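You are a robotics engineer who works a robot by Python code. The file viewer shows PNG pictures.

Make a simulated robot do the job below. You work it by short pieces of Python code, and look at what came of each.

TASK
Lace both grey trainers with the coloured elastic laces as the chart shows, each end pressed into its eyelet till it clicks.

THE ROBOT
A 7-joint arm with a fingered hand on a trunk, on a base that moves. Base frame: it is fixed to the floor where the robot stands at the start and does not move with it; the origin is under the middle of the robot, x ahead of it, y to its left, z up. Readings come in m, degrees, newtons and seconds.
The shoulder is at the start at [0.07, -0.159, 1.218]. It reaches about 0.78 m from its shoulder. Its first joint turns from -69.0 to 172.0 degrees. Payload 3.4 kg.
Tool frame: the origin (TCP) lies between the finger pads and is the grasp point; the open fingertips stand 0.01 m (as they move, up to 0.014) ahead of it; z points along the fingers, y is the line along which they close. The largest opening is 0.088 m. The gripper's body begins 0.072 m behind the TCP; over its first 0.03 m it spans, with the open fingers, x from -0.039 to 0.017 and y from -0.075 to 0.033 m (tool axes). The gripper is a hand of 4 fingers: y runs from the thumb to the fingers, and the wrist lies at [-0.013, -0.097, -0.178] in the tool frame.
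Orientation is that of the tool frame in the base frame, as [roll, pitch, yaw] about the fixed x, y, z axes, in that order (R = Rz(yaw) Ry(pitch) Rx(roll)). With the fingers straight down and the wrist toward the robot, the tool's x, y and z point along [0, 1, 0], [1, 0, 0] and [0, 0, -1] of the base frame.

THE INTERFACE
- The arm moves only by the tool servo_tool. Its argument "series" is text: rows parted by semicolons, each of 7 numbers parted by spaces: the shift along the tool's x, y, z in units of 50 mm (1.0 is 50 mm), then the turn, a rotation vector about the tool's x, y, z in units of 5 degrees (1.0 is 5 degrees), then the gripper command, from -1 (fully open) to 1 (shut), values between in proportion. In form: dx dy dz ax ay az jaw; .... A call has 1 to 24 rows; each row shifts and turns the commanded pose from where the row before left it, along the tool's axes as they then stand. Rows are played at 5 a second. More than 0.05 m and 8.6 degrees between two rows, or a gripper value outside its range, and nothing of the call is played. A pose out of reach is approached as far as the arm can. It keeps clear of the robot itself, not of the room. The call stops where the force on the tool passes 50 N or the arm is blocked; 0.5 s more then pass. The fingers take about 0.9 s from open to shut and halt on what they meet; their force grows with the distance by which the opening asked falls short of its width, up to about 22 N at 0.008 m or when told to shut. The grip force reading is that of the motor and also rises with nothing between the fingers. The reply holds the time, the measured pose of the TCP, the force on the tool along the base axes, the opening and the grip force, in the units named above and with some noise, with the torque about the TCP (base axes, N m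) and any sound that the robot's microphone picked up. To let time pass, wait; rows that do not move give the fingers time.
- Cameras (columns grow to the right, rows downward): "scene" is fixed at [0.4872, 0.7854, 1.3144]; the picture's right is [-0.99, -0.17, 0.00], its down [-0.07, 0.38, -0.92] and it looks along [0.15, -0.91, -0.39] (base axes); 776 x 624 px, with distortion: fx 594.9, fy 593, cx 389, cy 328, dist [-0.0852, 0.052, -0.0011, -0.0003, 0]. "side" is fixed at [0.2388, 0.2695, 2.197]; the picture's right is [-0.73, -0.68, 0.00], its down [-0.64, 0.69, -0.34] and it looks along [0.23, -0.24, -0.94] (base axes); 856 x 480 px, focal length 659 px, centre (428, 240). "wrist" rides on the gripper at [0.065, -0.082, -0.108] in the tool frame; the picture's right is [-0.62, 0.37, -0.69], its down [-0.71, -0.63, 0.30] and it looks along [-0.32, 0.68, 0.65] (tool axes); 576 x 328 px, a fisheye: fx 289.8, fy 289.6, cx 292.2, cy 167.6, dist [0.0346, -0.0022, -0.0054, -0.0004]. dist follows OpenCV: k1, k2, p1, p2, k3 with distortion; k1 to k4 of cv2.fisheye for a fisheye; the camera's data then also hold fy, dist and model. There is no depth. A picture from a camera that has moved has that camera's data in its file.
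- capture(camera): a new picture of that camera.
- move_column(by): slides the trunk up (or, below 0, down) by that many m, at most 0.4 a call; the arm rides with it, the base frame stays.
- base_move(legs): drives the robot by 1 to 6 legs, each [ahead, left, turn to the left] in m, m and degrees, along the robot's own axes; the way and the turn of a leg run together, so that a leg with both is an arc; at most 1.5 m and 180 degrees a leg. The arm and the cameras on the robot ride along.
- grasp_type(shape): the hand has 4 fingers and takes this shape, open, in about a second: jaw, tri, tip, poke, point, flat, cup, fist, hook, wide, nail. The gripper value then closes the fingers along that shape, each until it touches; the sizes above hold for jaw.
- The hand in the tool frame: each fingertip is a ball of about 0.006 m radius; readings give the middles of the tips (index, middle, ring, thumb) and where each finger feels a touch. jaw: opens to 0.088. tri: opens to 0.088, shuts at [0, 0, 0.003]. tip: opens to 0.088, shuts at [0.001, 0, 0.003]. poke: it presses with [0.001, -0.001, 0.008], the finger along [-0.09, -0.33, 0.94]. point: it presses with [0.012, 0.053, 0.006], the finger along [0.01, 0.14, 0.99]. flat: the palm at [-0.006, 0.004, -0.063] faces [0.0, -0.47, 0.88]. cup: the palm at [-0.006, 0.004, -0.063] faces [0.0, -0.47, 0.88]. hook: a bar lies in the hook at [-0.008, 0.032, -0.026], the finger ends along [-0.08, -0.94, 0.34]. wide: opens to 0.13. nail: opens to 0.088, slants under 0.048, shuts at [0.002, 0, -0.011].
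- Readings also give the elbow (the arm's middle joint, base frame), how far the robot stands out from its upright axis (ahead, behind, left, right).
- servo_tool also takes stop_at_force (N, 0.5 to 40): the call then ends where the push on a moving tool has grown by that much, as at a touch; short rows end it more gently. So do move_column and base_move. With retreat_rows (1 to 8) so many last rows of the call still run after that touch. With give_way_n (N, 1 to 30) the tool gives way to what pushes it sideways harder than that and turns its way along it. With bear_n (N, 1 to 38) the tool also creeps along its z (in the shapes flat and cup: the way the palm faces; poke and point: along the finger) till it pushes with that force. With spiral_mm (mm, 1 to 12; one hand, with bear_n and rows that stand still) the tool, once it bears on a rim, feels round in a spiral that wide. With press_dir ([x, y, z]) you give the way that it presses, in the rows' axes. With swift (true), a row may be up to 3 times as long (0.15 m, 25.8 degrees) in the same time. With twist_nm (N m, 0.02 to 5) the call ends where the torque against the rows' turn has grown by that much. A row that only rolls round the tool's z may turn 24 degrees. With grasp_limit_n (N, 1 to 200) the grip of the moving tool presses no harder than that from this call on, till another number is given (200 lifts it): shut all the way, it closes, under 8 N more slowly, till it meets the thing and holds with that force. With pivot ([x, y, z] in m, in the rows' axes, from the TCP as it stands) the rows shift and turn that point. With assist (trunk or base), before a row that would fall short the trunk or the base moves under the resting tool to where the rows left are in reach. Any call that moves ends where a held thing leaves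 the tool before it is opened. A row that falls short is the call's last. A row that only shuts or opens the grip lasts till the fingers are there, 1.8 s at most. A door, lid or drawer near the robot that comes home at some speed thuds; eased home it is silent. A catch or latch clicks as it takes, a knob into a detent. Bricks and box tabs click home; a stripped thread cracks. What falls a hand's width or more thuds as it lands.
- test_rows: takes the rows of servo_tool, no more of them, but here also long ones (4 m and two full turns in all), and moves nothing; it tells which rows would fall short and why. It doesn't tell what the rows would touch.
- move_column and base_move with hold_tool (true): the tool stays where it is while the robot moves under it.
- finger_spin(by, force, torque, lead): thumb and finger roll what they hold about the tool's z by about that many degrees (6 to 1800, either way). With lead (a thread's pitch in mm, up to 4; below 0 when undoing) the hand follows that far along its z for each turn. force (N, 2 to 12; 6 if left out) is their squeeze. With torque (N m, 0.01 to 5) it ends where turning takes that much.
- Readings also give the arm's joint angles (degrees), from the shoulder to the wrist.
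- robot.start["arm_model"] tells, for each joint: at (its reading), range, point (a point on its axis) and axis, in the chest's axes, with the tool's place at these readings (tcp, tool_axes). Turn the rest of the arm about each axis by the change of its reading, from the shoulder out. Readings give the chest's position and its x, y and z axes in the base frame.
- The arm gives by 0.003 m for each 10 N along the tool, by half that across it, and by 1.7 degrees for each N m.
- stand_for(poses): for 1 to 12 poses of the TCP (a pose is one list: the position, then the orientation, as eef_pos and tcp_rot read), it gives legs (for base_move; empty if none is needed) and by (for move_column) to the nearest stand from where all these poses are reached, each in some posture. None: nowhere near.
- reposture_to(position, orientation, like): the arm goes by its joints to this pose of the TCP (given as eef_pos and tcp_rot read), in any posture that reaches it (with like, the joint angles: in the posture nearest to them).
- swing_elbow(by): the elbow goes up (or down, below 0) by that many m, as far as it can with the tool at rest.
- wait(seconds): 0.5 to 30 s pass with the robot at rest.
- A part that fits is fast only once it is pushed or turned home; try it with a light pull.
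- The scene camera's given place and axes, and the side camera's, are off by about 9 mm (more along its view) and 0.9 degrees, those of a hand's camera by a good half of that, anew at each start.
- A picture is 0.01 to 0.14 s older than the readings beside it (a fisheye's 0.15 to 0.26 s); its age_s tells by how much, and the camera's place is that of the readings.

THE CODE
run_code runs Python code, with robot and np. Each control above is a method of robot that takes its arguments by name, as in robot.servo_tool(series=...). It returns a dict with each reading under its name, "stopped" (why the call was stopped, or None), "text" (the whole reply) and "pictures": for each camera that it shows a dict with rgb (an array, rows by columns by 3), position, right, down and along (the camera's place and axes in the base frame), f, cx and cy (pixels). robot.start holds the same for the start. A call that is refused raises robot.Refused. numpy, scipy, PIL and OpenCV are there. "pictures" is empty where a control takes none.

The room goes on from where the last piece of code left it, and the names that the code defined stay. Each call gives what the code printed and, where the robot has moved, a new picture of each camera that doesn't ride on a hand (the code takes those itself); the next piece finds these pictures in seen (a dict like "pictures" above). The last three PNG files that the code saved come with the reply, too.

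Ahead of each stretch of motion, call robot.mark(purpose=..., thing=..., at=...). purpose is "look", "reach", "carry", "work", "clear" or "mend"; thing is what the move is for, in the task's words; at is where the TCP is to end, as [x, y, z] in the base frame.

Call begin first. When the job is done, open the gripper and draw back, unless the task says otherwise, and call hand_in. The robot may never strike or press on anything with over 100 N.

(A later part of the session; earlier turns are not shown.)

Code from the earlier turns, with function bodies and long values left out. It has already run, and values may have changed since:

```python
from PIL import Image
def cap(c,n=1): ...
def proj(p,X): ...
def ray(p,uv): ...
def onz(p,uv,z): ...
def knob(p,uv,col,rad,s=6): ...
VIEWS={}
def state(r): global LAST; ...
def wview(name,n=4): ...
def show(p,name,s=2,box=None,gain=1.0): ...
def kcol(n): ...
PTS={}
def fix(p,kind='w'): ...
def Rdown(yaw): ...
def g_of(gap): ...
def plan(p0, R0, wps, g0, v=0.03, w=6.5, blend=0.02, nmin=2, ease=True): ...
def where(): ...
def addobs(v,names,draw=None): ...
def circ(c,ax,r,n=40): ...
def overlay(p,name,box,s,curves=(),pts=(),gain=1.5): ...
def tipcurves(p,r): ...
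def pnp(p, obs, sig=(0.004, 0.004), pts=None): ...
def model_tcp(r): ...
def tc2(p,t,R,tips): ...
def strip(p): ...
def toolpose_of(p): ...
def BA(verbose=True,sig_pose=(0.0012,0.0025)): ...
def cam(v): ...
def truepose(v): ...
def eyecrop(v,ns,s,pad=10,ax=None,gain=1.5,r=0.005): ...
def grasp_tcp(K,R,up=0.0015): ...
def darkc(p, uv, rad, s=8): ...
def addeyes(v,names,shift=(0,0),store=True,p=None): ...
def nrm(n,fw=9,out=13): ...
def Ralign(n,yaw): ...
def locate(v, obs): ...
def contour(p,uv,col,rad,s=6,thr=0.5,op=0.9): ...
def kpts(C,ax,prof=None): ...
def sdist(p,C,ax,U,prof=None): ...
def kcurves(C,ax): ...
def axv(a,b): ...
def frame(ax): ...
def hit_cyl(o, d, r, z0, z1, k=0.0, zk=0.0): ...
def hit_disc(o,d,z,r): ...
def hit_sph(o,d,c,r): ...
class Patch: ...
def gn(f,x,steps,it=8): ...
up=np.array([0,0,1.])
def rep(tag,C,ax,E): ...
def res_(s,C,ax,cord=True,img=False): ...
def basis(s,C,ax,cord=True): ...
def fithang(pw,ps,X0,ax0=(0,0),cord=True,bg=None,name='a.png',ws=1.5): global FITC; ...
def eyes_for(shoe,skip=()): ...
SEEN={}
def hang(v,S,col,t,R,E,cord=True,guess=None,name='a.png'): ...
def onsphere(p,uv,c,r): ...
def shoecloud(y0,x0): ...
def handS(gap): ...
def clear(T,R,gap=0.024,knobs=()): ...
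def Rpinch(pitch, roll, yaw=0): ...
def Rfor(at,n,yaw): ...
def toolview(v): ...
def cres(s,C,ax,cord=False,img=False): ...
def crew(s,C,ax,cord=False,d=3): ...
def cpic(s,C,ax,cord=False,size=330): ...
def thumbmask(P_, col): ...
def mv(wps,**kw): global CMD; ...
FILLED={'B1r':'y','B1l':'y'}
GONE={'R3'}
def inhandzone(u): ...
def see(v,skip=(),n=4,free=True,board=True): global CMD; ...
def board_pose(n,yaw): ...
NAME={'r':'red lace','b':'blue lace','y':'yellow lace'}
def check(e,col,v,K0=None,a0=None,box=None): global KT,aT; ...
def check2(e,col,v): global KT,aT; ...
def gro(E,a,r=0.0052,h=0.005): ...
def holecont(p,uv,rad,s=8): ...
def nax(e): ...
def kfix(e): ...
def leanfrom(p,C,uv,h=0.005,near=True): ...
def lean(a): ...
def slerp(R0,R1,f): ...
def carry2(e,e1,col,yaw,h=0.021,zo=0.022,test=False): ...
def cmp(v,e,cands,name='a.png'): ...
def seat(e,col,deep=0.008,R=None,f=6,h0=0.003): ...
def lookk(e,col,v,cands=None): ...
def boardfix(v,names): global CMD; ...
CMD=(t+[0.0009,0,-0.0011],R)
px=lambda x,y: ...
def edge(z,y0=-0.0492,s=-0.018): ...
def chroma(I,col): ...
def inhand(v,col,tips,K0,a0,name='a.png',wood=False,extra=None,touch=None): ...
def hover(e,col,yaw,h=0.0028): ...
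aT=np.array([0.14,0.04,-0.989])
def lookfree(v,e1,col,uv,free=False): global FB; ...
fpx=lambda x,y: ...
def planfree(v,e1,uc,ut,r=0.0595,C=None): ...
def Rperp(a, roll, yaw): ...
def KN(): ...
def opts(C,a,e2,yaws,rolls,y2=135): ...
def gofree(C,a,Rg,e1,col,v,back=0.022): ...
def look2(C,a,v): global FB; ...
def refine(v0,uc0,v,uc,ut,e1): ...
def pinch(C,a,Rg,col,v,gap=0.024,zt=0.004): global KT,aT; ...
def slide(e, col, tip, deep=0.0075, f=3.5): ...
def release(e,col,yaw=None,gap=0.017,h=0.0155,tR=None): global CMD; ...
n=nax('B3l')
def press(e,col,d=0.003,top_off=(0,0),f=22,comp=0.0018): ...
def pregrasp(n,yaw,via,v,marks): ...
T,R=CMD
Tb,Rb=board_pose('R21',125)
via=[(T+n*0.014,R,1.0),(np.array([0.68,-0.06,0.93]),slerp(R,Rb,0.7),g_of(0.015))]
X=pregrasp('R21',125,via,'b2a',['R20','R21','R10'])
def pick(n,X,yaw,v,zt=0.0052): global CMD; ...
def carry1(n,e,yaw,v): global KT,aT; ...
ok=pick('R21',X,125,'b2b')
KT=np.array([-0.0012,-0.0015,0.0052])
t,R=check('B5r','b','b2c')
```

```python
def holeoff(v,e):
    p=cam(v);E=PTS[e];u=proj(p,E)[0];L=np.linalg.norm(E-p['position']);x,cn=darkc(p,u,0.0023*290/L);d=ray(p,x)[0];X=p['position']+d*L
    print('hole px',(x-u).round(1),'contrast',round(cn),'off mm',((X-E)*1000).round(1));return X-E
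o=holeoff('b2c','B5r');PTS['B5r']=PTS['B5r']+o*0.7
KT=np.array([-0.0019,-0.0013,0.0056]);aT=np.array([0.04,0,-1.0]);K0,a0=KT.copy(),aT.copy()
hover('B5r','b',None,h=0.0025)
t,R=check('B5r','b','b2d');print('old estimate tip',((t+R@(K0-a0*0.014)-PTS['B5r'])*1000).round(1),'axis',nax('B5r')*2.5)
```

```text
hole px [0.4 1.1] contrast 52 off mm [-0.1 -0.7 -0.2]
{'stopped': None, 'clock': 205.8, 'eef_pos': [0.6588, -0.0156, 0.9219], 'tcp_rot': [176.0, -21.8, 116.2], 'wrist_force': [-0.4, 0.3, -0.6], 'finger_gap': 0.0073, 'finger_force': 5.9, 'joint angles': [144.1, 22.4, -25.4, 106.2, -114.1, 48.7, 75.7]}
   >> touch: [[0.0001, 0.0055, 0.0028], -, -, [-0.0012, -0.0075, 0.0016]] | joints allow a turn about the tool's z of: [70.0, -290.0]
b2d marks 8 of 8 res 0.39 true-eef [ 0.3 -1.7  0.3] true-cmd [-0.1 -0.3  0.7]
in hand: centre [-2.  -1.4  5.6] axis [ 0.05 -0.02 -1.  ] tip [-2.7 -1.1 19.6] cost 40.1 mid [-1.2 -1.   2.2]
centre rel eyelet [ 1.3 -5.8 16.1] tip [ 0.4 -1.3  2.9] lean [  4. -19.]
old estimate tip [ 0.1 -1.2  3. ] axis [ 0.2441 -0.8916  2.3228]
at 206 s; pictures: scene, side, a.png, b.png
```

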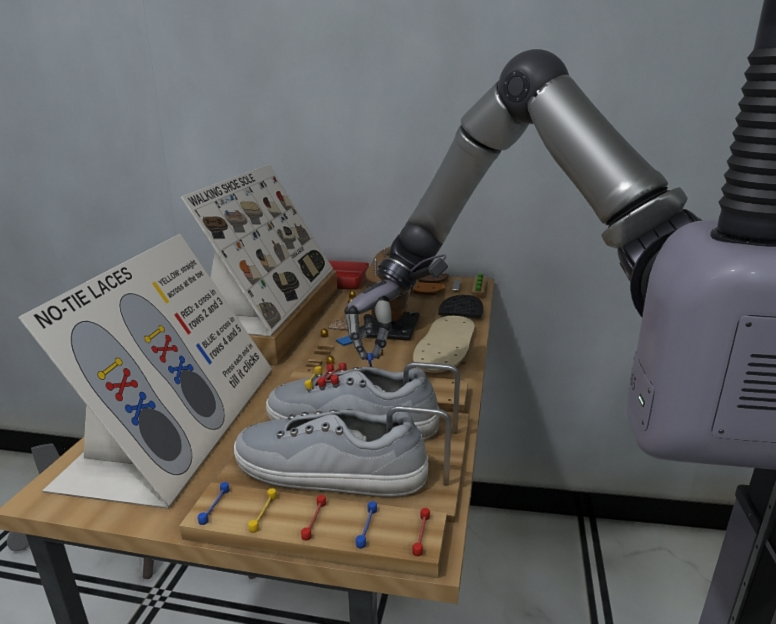

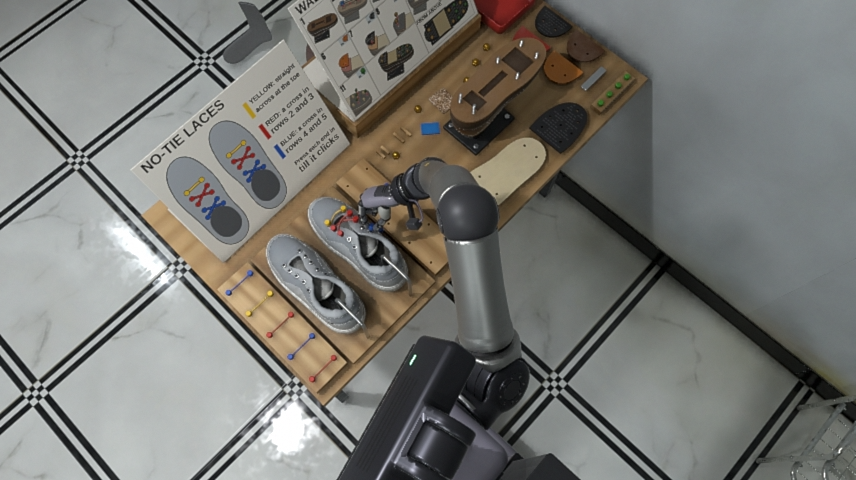

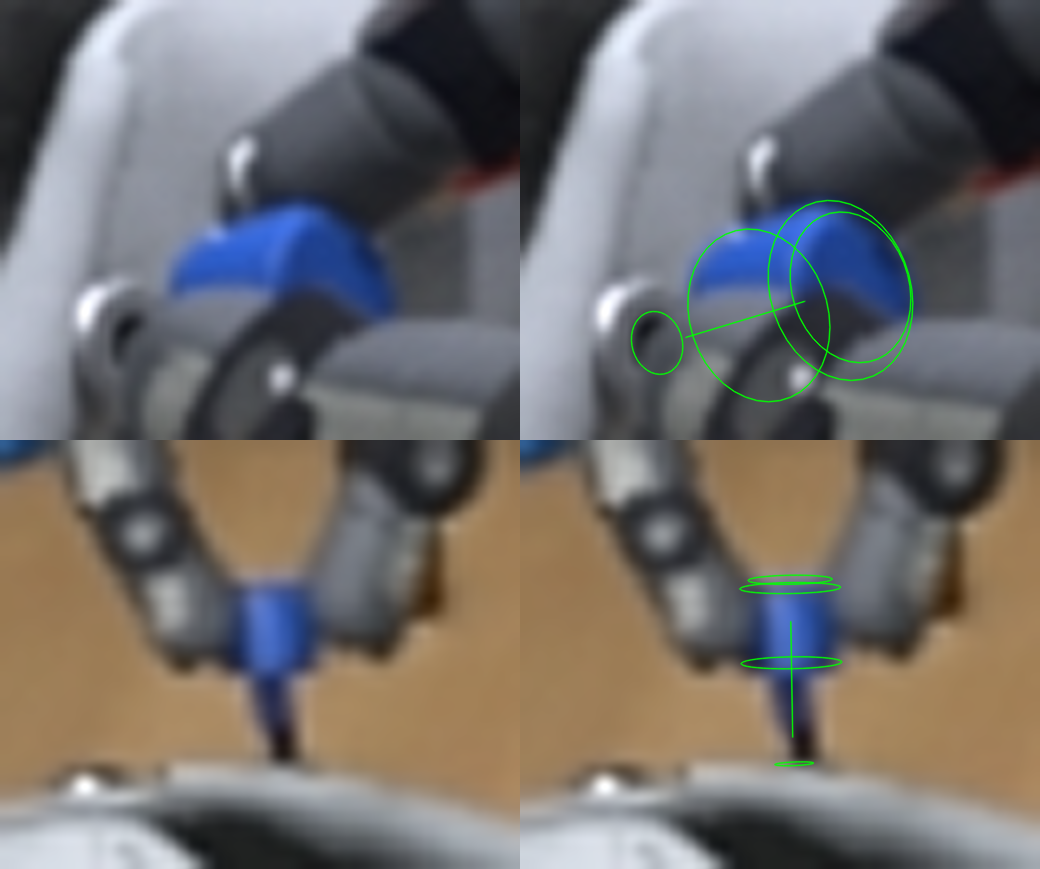

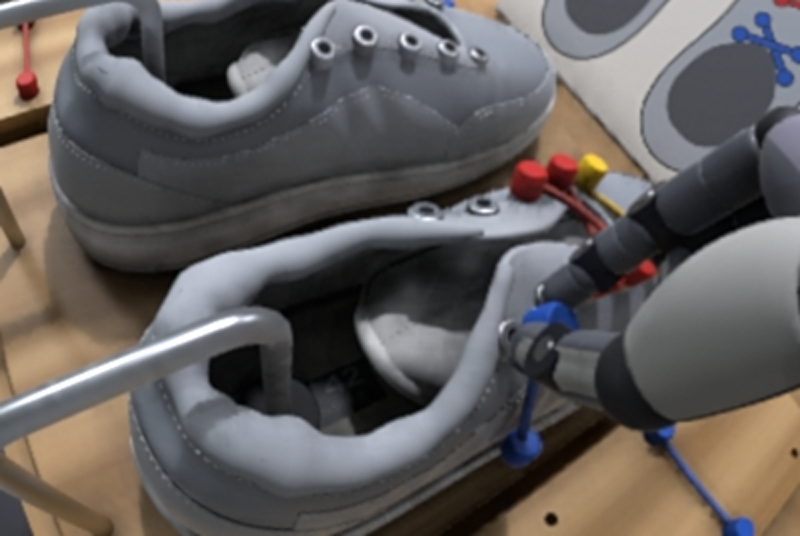

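```python
slide('B5r','b',(0.3,-1.2,2.8))
t,R=check2('B5r','b','b2e')
```

```text
{'stopped': 'stopped in row 4: the held thing left the tool; the commanded pose is now the measured one', 'clock': 207.0, 'eef_pos': [0.6584, -0.0144, 0.9167], 'tcp_rot': [176.0, -21.8, 116.2], 'wrist_force': [-0.6, 0.2, 0.3], 'finger_gap': 0.0, 'finger_force': 4.6, 'joint angles': [143.4, 22.7, -24.8, 106.2, -113.5, 48.2, 74.9]}
   >> joints allow a turn about the tool's z of: [70.0, -290.0] | stopped in row 4: the held thing left the tool; the commanded pose is now the measured one
tip by reading [-0.1  0.  -2.4] [[0.0014, 0.0029, 0.0033], [-0.0068, -0.0028, -0.04], [-0.0206, -0.0056, -0.0465], [-0.0003, -0.0071, 0.0031]]
b2e marks 9 of 10 res 0.76 true-eef [ 0.5  0.2 -0.7] true-cmd [ 0.5  0.2 -0.7]
in hand: centre [-1.2 -2.3  2.2] axis [ 0.03 -0.1  -0.99] tip [-1.6 -0.9 16.1] cost 205.9 mid [ 0.6 -2.1  3.2]
centre rel eyelet [ 0.3 -3.7 13.4] along 13.8 tip [0.3 1.5 0.4] lean [  0. -22.]
at 207 s; pictures: scene, side, a.png, b.png
```

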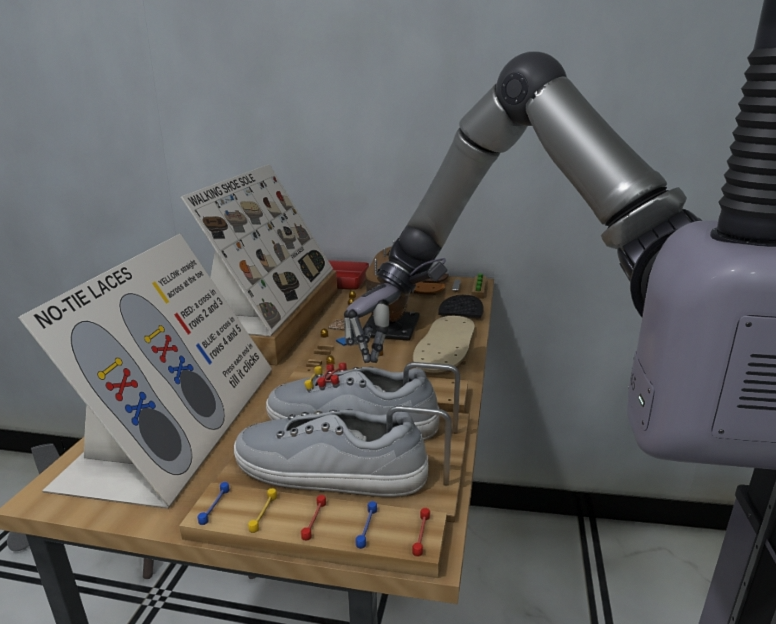

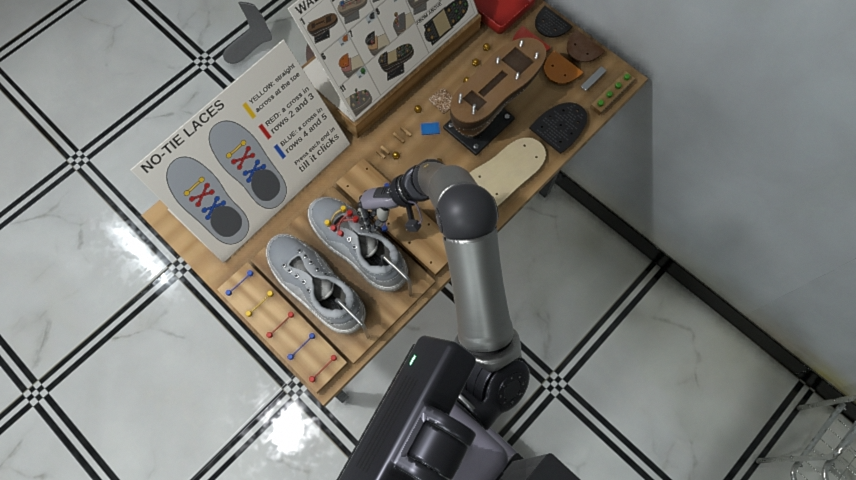

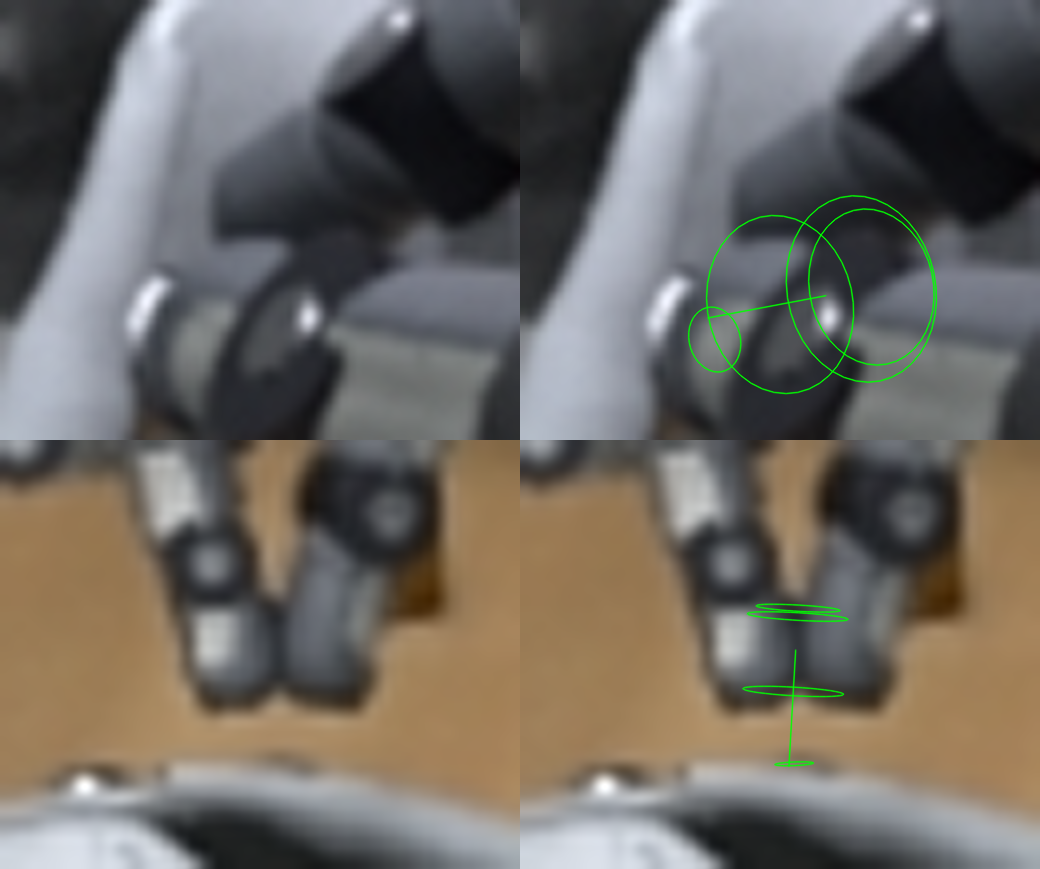

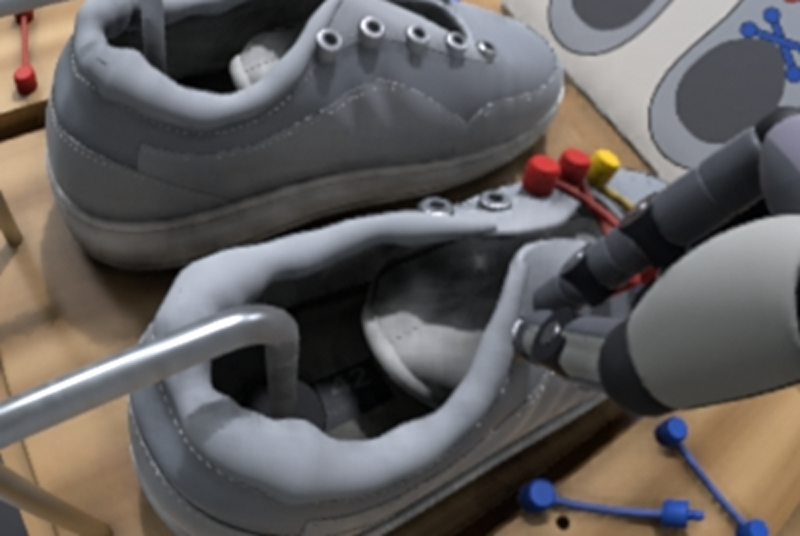

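```python
t,R=see('b2f',n=8);p=cam('b2f')
overlay(p,'a.png',(250,262,390,328),8,gain=1.8)
D=cap('side',8);d=fix(D,'sd');u=proj(d,np.array([0.68,-0.085,0.825]))[0];overlay(d,'b.png',(u[0]-40,u[1]-35,u[0]+40,u[1]+35),10,gain=1.5)
for uv in [(269.5,307.5),(338,316.5)]:
    print([onz(p,uv,z).round(4) for z in (0.817,0.828)])
```

```text
b2f marks 9 of 10 res 0.76 true-eef [ 0.5  0.2 -0.7] true-cmd [ 0.5  0.2 -0.7]
[array([ 0.6672, -0.0553,  0.817 ]), array([ 0.6624, -0.0543,  0.828 ])]
[array([ 0.7128, -0.101 ,  0.817 ]), array([ 0.7056, -0.0978,  0.828 ])]
at 207 s; pictures: a.png, b.png
```

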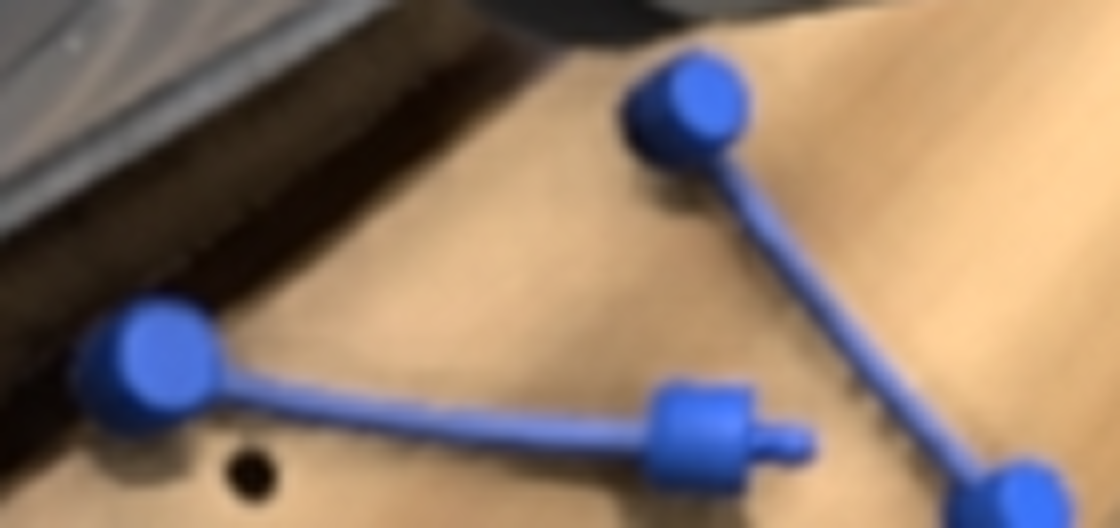

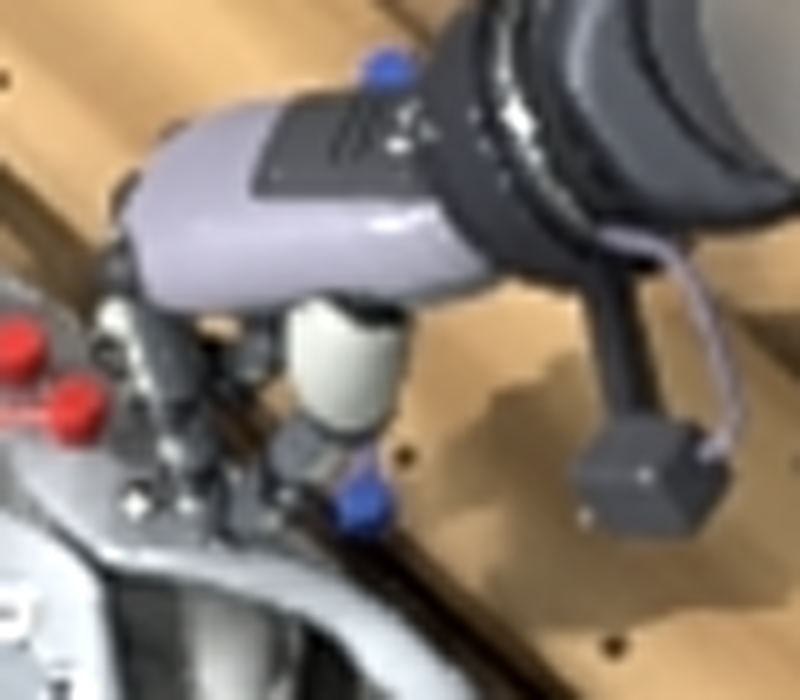

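```python
px=lambda x,y:np.array([250,262])+np.array([x,y])/8-0.5
uc0=px(148,368);C=onz(p,uc0,0.827);a=leanfrom(p,C,px(170,350));print(C,lean(a))
Rg=Rpinch(0,3,0);Tg=C-Rg@[0.0005,-0.001,0.0052];Tp=Tg-Rg[:,2]*0.02
print({k:x for k,x in clear(Tg,Rg,0.024,KN()).items() if x<20})
T,R=CMD;n=nax('B5r')
wps=[(T+n*0.008+[0,-0.003,0],R,1.0),(np.array([Tp[0],Tp[1]-0.004,0.91]),slerp(R,Rg,0.6),g_of(0.02)),(Tp+[0,-0.002,0.02],Rg,g_of(0.025)),(Tp,Rg,g_of(0.025))]
print([min(clear(w[0],w[1],0.02,KN()).items(),key=lambda x:x[1]) for w in wps]);rt=mv(wps,v=0.014,w=6.5,blend=0.01,test=True)['text'];print(rt[:30])
if min(clear(Tg,Rg,0.024,KN())[k] for k in ('cam','palm','cuff'))>8 and rt.startswith('every'):
    robot.mark(purpose='mend',thing='blue lace',at=Tg.tolist())
    mv(wps,v=0.014,w=6.5,blend=0.01);look2(C,a,'b2g')
```

```text
[ 0.6618 -0.0537  0.827 ] [9. 5.]
{'itip': 1, 'idip': 13, 'ipip': 12, 'ttip': 1, 'tip': 15, 'cam': 3}
[('itip', 11), ('itip', 35), ('itip', 24), ('idip', 18)]
every row is in reach
fingerti
at 207 s; pictures: scene, side
```

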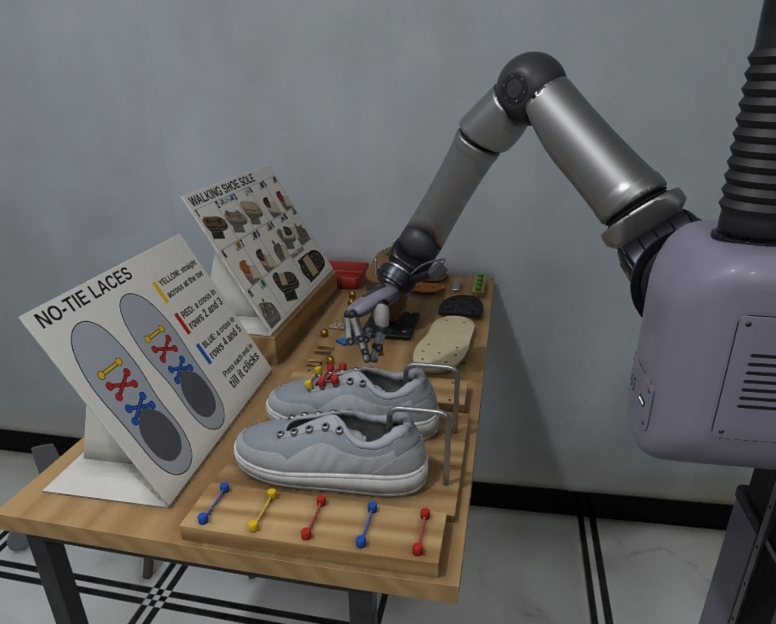

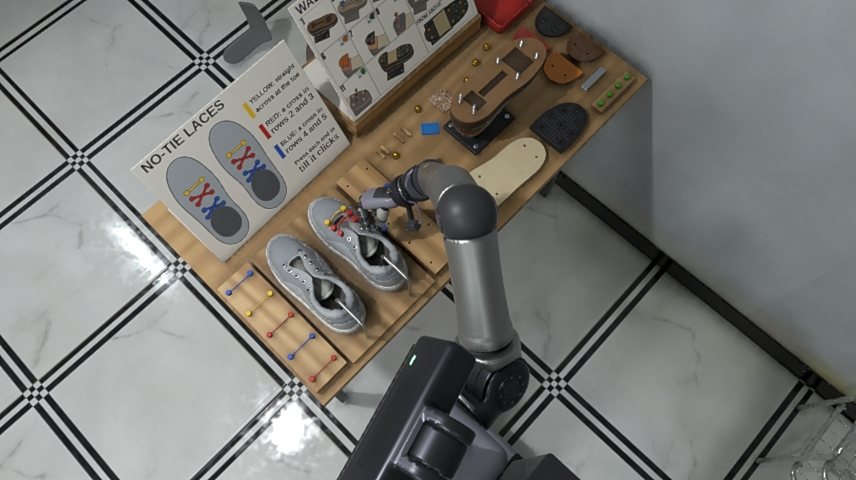

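```python
for yw in (12,22,30):
    Rg=Rpinch(-3,2,yw);Tg=C-Rg@[0.0005,-0.001,0.0052];print(yw,{k:x for k,x in clear(Tg,Rg,0.024,KN()).items() if x<25})
Rg=Rpinch(-3,2,22);Tg=C-Rg@[0.0005,-0.001,0.0052];Tp=Tg-Rg[:,2]*0.02
wps=[(T+n*0.008+[0,-0.003,0],R,1.0),(np.array([Tp[0],Tp[1]-0.004,0.91]),slerp(R,Rg,0.6),g_of(0.02)),(Tp+[0,-0.002,0.02],Rg,g_of(0.025)),(Tp,Rg,g_of(0.025))]
print([min(clear(w[0],w[1],0.02,KN()).items(),key=lambda x:x[1]) for w in wps]);rt=mv(wps,v=0.014,w=6.5,blend=0.01,test=True)['text'];print(rt[:30])
if min(clear(Tg,Rg,0.024,KN())[k] for k in ('cam','palm','cuff'))>12 and rt.startswith('every'):
    robot.mark(purpose='mend',thing='blue lace',at=Tg.tolist())
    mv(wps,v=0.014,w=6.5,blend=0.01);look2(C,a,'b2g')
```

```text
12 {'itip': 2, 'idip': 9, 'ipip': 3, 'imcp': 19, 'ttip': 2, 'tip': 16, 'midk': 23, 'cam': 13}
22 {'itip': 4, 'idip': 5, 'ipip': -2, 'imcp': 15, 'ttip': 2, 'tip': 16, 'midk': 17}
30 {'itip': 6, 'idip': 2, 'ipip': -6, 'imcp': 12, 'ttip': 2, 'tip': 16, 'midk': 13}
[('itip', 11), ('itip', 30), ('idip', 14), ('ipip', 5)]
every row is in reach
fingerti
{'stopped': None, 'clock': 209.5, 'eef_pos': [0.6653, -0.0536, 0.8543], 'tcp_rot': [-177.3, -2.0, 112.1], 'wrist_force': [-0.4, -0.9, 0.1], 'finger_gap': 0.0236, 'finger_force': 0.0, 'joint angles': [139.4, 25.8, -19.3, 108.9, -101.0, 23.2, 52.1]}
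   >> joints allow a turn about the tool's z of: [10.0, -200.0]
b2g marks 0 of 1 res None true-eef [-0.5 -0.4 -0.6] true-cmd [0.3 0.1 1.7]
at 209 s; pictures: scene, side, a.png, b.png
```

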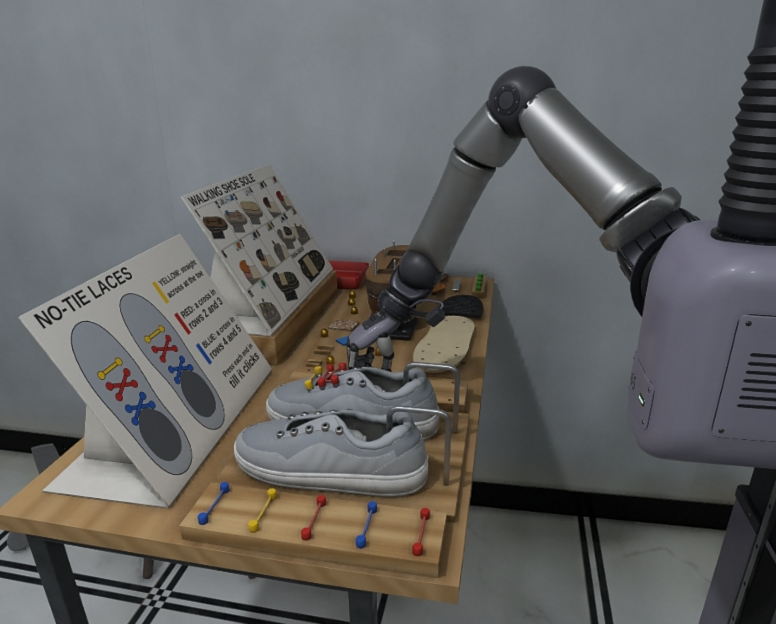

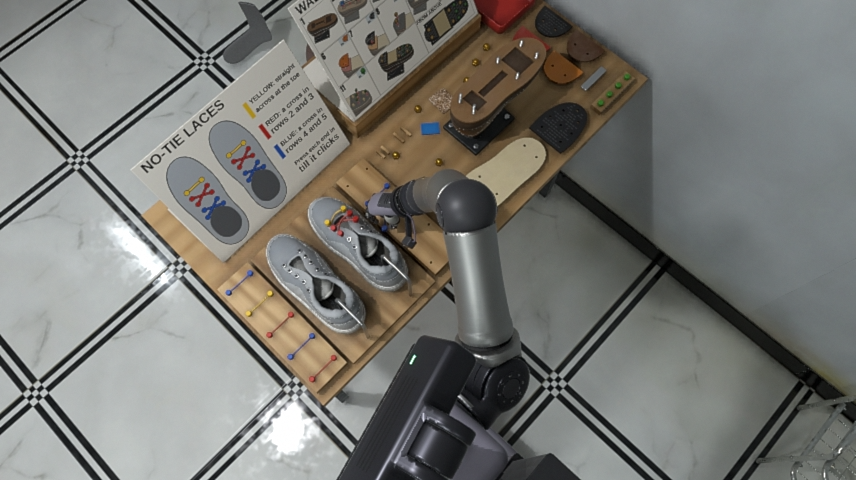

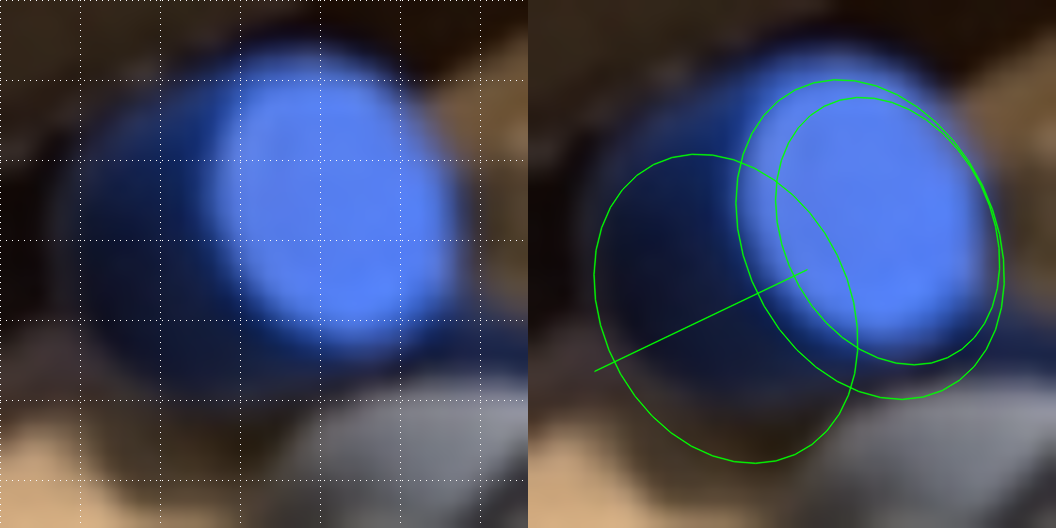

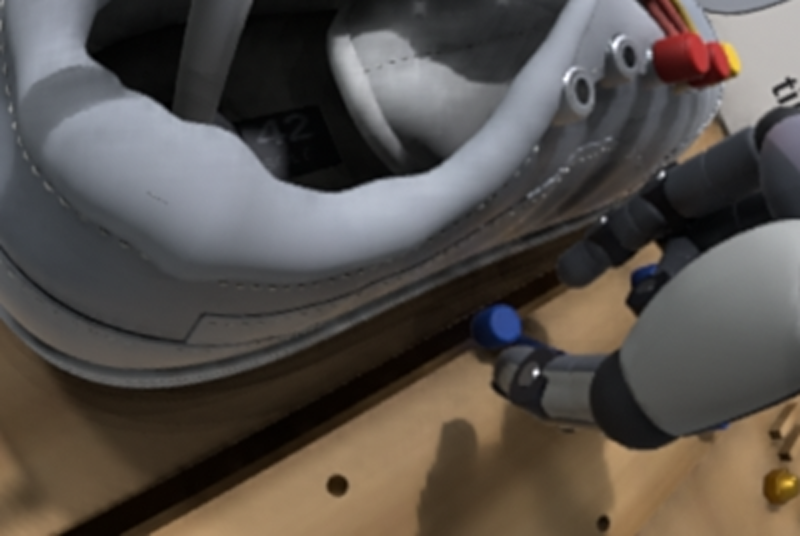

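```python
p=cam('b2g');C=onz(p,fpx(257,225),0.827);a=leanfrom(p,C,fpx(335,196));print(C,lean(a))
for pt,rl,yw in [(-3,5,12),(-6,5,10),(-6,8,10),(-6,6,14)]:
    Rg=Rpinch(pt,rl,yw);Tg=C-Rg@[0.0005,-0.001,0.0052];print(pt,rl,yw,{k:x for k,x in clear(Tg,Rg,0.022,KN()).items() if x<25},(Rg.T@a).round(2))
def intool(v,col,K0,a,name='a.png'):
    pt=toolview(v);P_=Patch(pt,proj(pt,K0)[0],21,S=3,sig=0.95);P_.c=np.maximum(chroma(P_.I,col),0);P_.mask=thumbmask(P_,col);sc=np.percentile(P_.c,97)/100
    x=np.array(K0[:2]);f=lambda x:cres(P_,np.r_[x,K0[2]],a)/sc/14
    for it in range(3): crew(P_,np.r_[x,K0[2]],a,d=5 if it==0 else 3);x=gn(f,x,[0.0002]*2,7)
    K=np.r_[x,K0[2]];print('knob in tool',(K*1000).round(1))
    Image.fromarray(np.hstack([overlay(pt,None,(240,185,305,240),8,cs,gain=1.6) for cs in ([],kcurves(K,a))])).save(name);return K
Rg=Rpinch(-5,6,11);Tg=C-Rg@[0.0005,-0.001,0.0045];c=clear(Tg,Rg,0.022,KN());print({k:x for k,x in c.items() if x<25})
if c['ipip']>=4 and c['cam']>=12:
    r=mv([(Tg+[0,0,0.012],Rg,g_of(0.023)),(Tg,Rg,g_of(0.022))],v=0.005,w=4,blend=0.003,stop_at_force=2.5);print(r['fingertips'])
    wview('b2h');K=intool('b2h','b',np.array([0.0005,-0.001,0.005]),Rg.T@a)
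```

```text
[ 0.6619 -0.0519  0.827 ] [4. 2.]
-3 5 12 {'itip': 3, 'idip': 8, 'ipip': 4, 'imcp': 21, 'ttip': 2, 'tip': 16, 'midk': 23, 'cam': 18} [ 0.11  0.02 -0.99]
-6 5 10 {'itip': 2, 'idip': 9, 'ipip': 4, 'imcp': 20, 'ttip': 3, 'tip': 17, 'midk': 23, 'cam': 19} [ 0.11 -0.03 -0.99]
-6 8 10 {'itip': 2, 'idip': 10, 'ipip': 6, 'imcp': 24, 'ttip': 3, 'tip': 17, 'cam': 24} [ 0.16 -0.03 -0.99]
-6 6 14 {'itip': 3, 'idip': 7, 'ipip': 2, 'imcp': 19, 'ttip': 3, 'tip': 17, 'midk': 21, 'cam': 24} [ 0.12 -0.03 -0.99]
{'itip': 2, 'idip': 9, 'ipip': 4, 'imcp': 21, 'ttip': 2, 'tip': 16, 'midk': 23, 'cam': 20}
{'stopped': None, 'clock': 211.3, 'eef_pos': [0.6632, -0.0524, 0.8305], 'tcp_rot': [-175.0, -5.7, 100.5], 'wrist_force': [-0.2, 0.4, -0.5], 'finger_gap': 0.0222, 'finger_force': 0.0, 'joint angles': [136.3, 28.4, -16.2, 108.5, -92.4, 17.3, 54.0]}
   >> joints allow a turn about the tool's z of: [0.0, -230.0]
[[-0.0001, 0.0175, 0.0033], [-0.0068, -0.0028, -0.04], [-0.0205, -0.0062, -0.0457], [0.0, -0.0172, 0.0029]]
knob in tool [-0.5 -1.1  5. ]
at 211 s; pictures: scene, side, a.png
```

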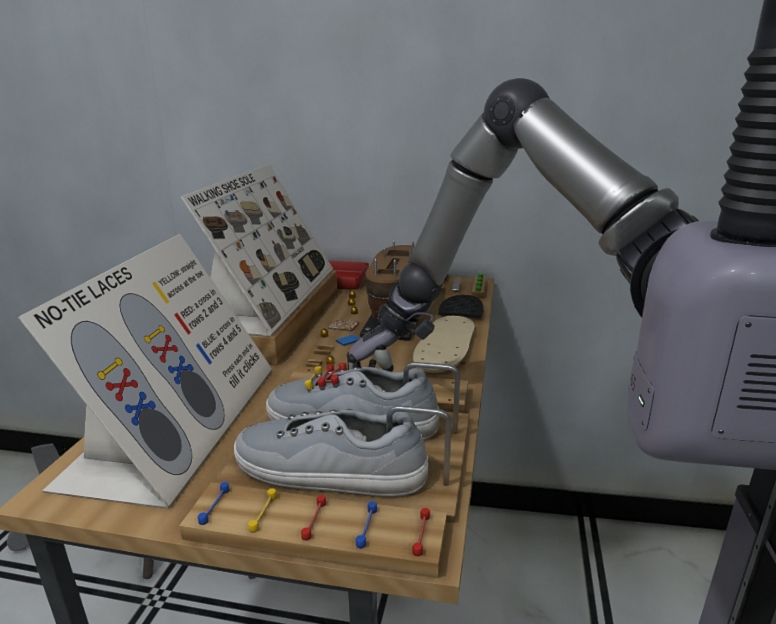

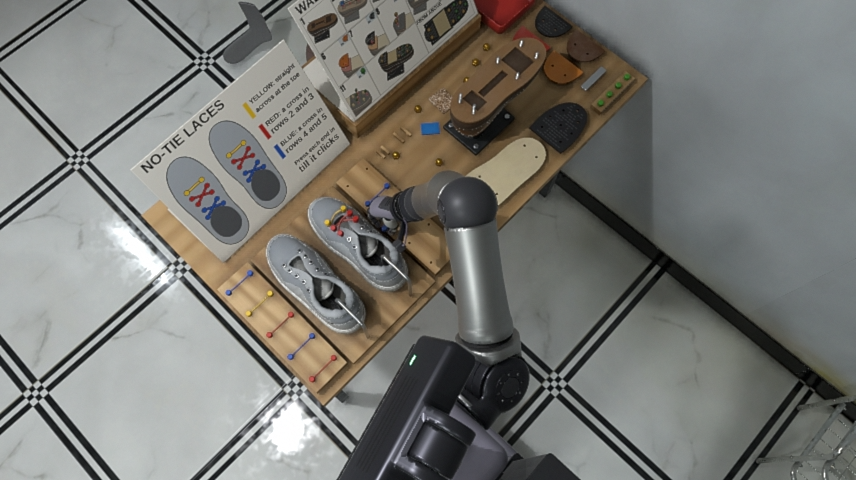

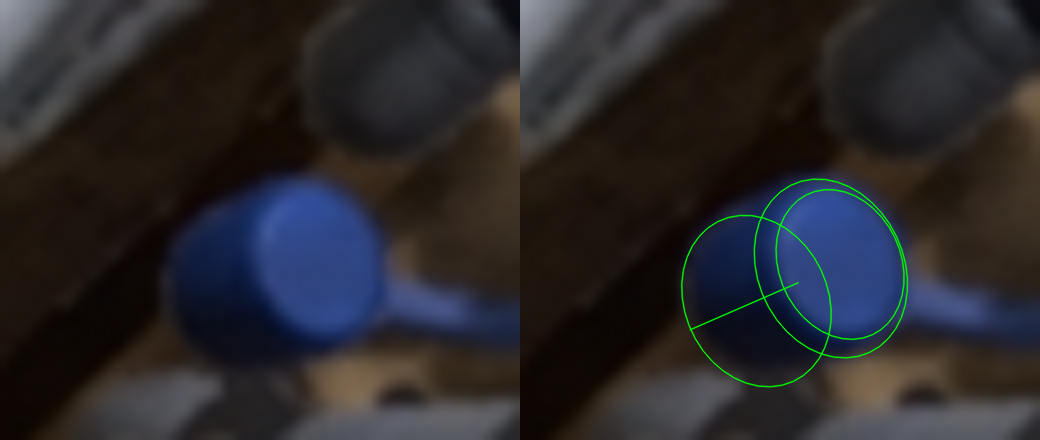

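```python
T,R=CMD
r=mv([(T+R@[-0.0002,0,0.0003],R,1.0)],nmin=1,grasp_limit_n=6);print(r['fingertips'])
wview('b2i');KT,aT=inhand('b2i','b',LAST['fingertips'],np.array([0.0003,-0.001,0.0045]),R.T@a,name=None)
pt=toolview('b2i');Image.fromarray(np.hstack([overlay(pt,None,(240,185,305,240),8,cs,gain=2.2) for cs in ([],kcurves(KT,aT))])).save('a.png')
```

```text
{'stopped': None, 'clock': 212.8, 'eef_pos': [0.6631, -0.0521, 0.8309], 'tcp_rot': [-175.1, -5.7, 100.6], 'wrist_force': [-0.5, 0.5, 0.6], 'finger_gap': 0.0052, 'finger_force': 4.3, 'joint angles': [136.4, 28.4, -16.2, 108.5, -92.4, 17.3, 54.0]}
   >> touch: [[0.0006, 0.0058, 0.0036], -, -, [0.0003, -0.0054, 0.0014]] | joints allow a turn about the tool's z of: [0.0, -230.0]
[[0.0002, 0.0092, 0.0041], [-0.0073, -0.003, -0.0438], [-0.0201, -0.0061, -0.0497], [-0.0008, -0.0107, 0.0021]]
in hand: centre [-1.1  0.2  4.4] axis [ 0.18  0.   -0.98] tip [-3.7  0.1 18.2] cost 31.4 mid [0.9 0.2 2.5]
at 213 s; pictures: scene, side, a.png
```

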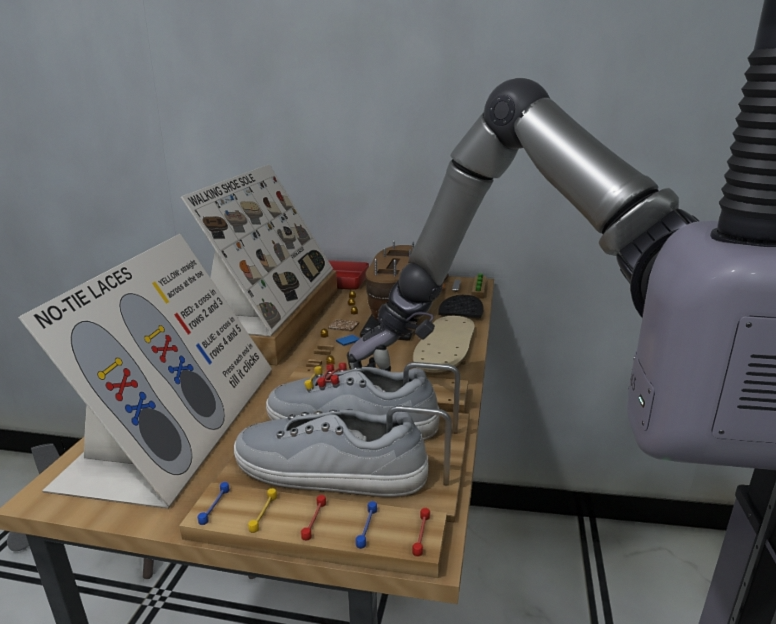

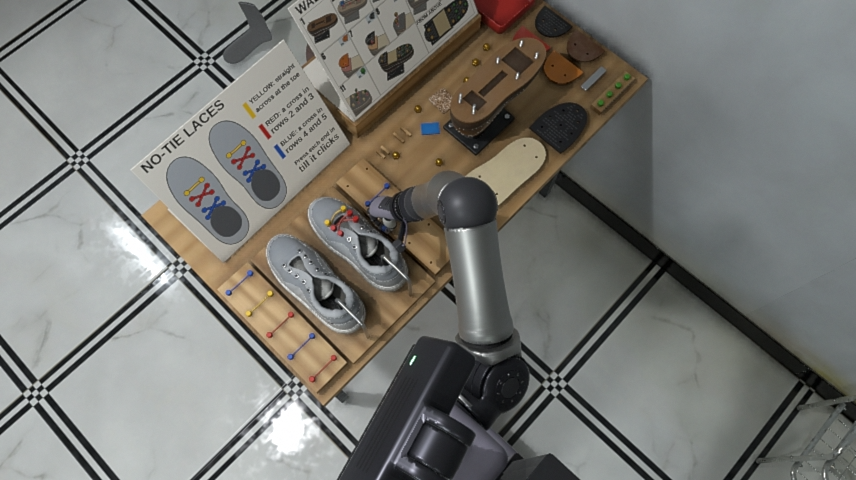

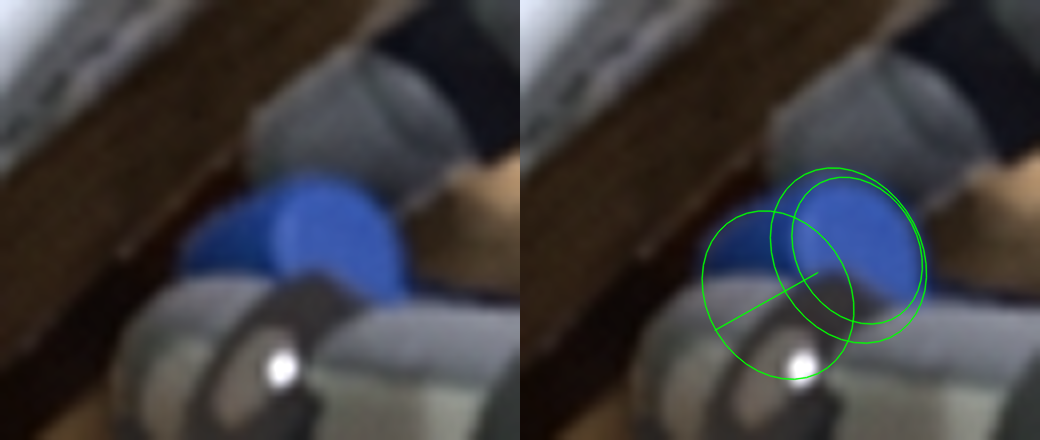

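```python
KT=np.array([-0.0007,-0.0003,0.004]);aT=np.array([0.18,0,-0.984]);e='B5r';E=PTS[e];n=nax(e);T,R=CMD;R2=Rfor(aT,n,112);Tf=E+n*0.020-R2@KT
wps=[(T+[0.001,-0.002,0.014],R,None),(T+[0.008,-0.012,0.05],R,None),(np.array([0.665,-0.062,0.912]),slerp(R,R2,0.6),None),(Tf+[0,-0.016,0.003],R2,None),(Tf,R2,None)]
print(mv(wps,v=0.012,w=6,blend=0.008,test=True)['text'][:60],[min(clear(w[0],w[1],0.01,KN()).items(),key=lambda x:x[1]) for w in wps])
robot.mark(purpose='carry',thing='blue lace',at=Tf.tolist())
r=mv(wps,v=0.012,w=6,blend=0.008,hold=1);print(r['fingertips'])
t,R=check('B5r','b','b2j');holeoff('b2j','B5r')
```

```text
every row is in reach
fingertips at the last pose, as now be [('ipip', 10), ('itip', 30), ('itip', 37), ('itip', 23), ('itip', 11)]
{'stopped': None, 'clock': 216.1, 'eef_pos': [0.6597, -0.0199, 0.9226], 'tcp_rot': [176.8, -31.8, 113.2], 'wrist_force': [0.5, -0.6, 0.1], 'finger_gap': 0.007, 'finger_force': 3.5, 'joint angles': [140.2, 25.5, -25.7, 100.5, -116.6, 56.6, 85.0]}
   >> touch: [[-0.0002, 0.0062, 0.0028], -, -, [0.0, -0.0059, 0.0029]] | joints allow a turn about the tool's z of: [70.0, -100.0]
[[0.0002, 0.0092, 0.0041], [-0.0065, -0.0023, -0.0443], [-0.021, -0.005, -0.0511], [0.0, -0.011, 0.0029]]
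b2j marks 8 of 10 res 0.66 true-eef [-0.2 -0.1 -0.5] true-cmd [ 0.1  0.1 -0.4]
in hand: centre [-1.1  0.2  4.5] axis [ 0.16  0.02 -0.99] tip [-3.2 -0.  18.3] cost 25.4 mid [-0.2  0.1  2.8]
centre rel eyelet [ 2.6 -6.9 17.6] tip [ 0.9 -1.8  4.7] lean [  7. -22.]
hole px [-2.9  3. ] contrast 0 off mm [-2.2 -0.1 -1.2]
at 216 s; pictures: scene, side, a.png, b.png
```

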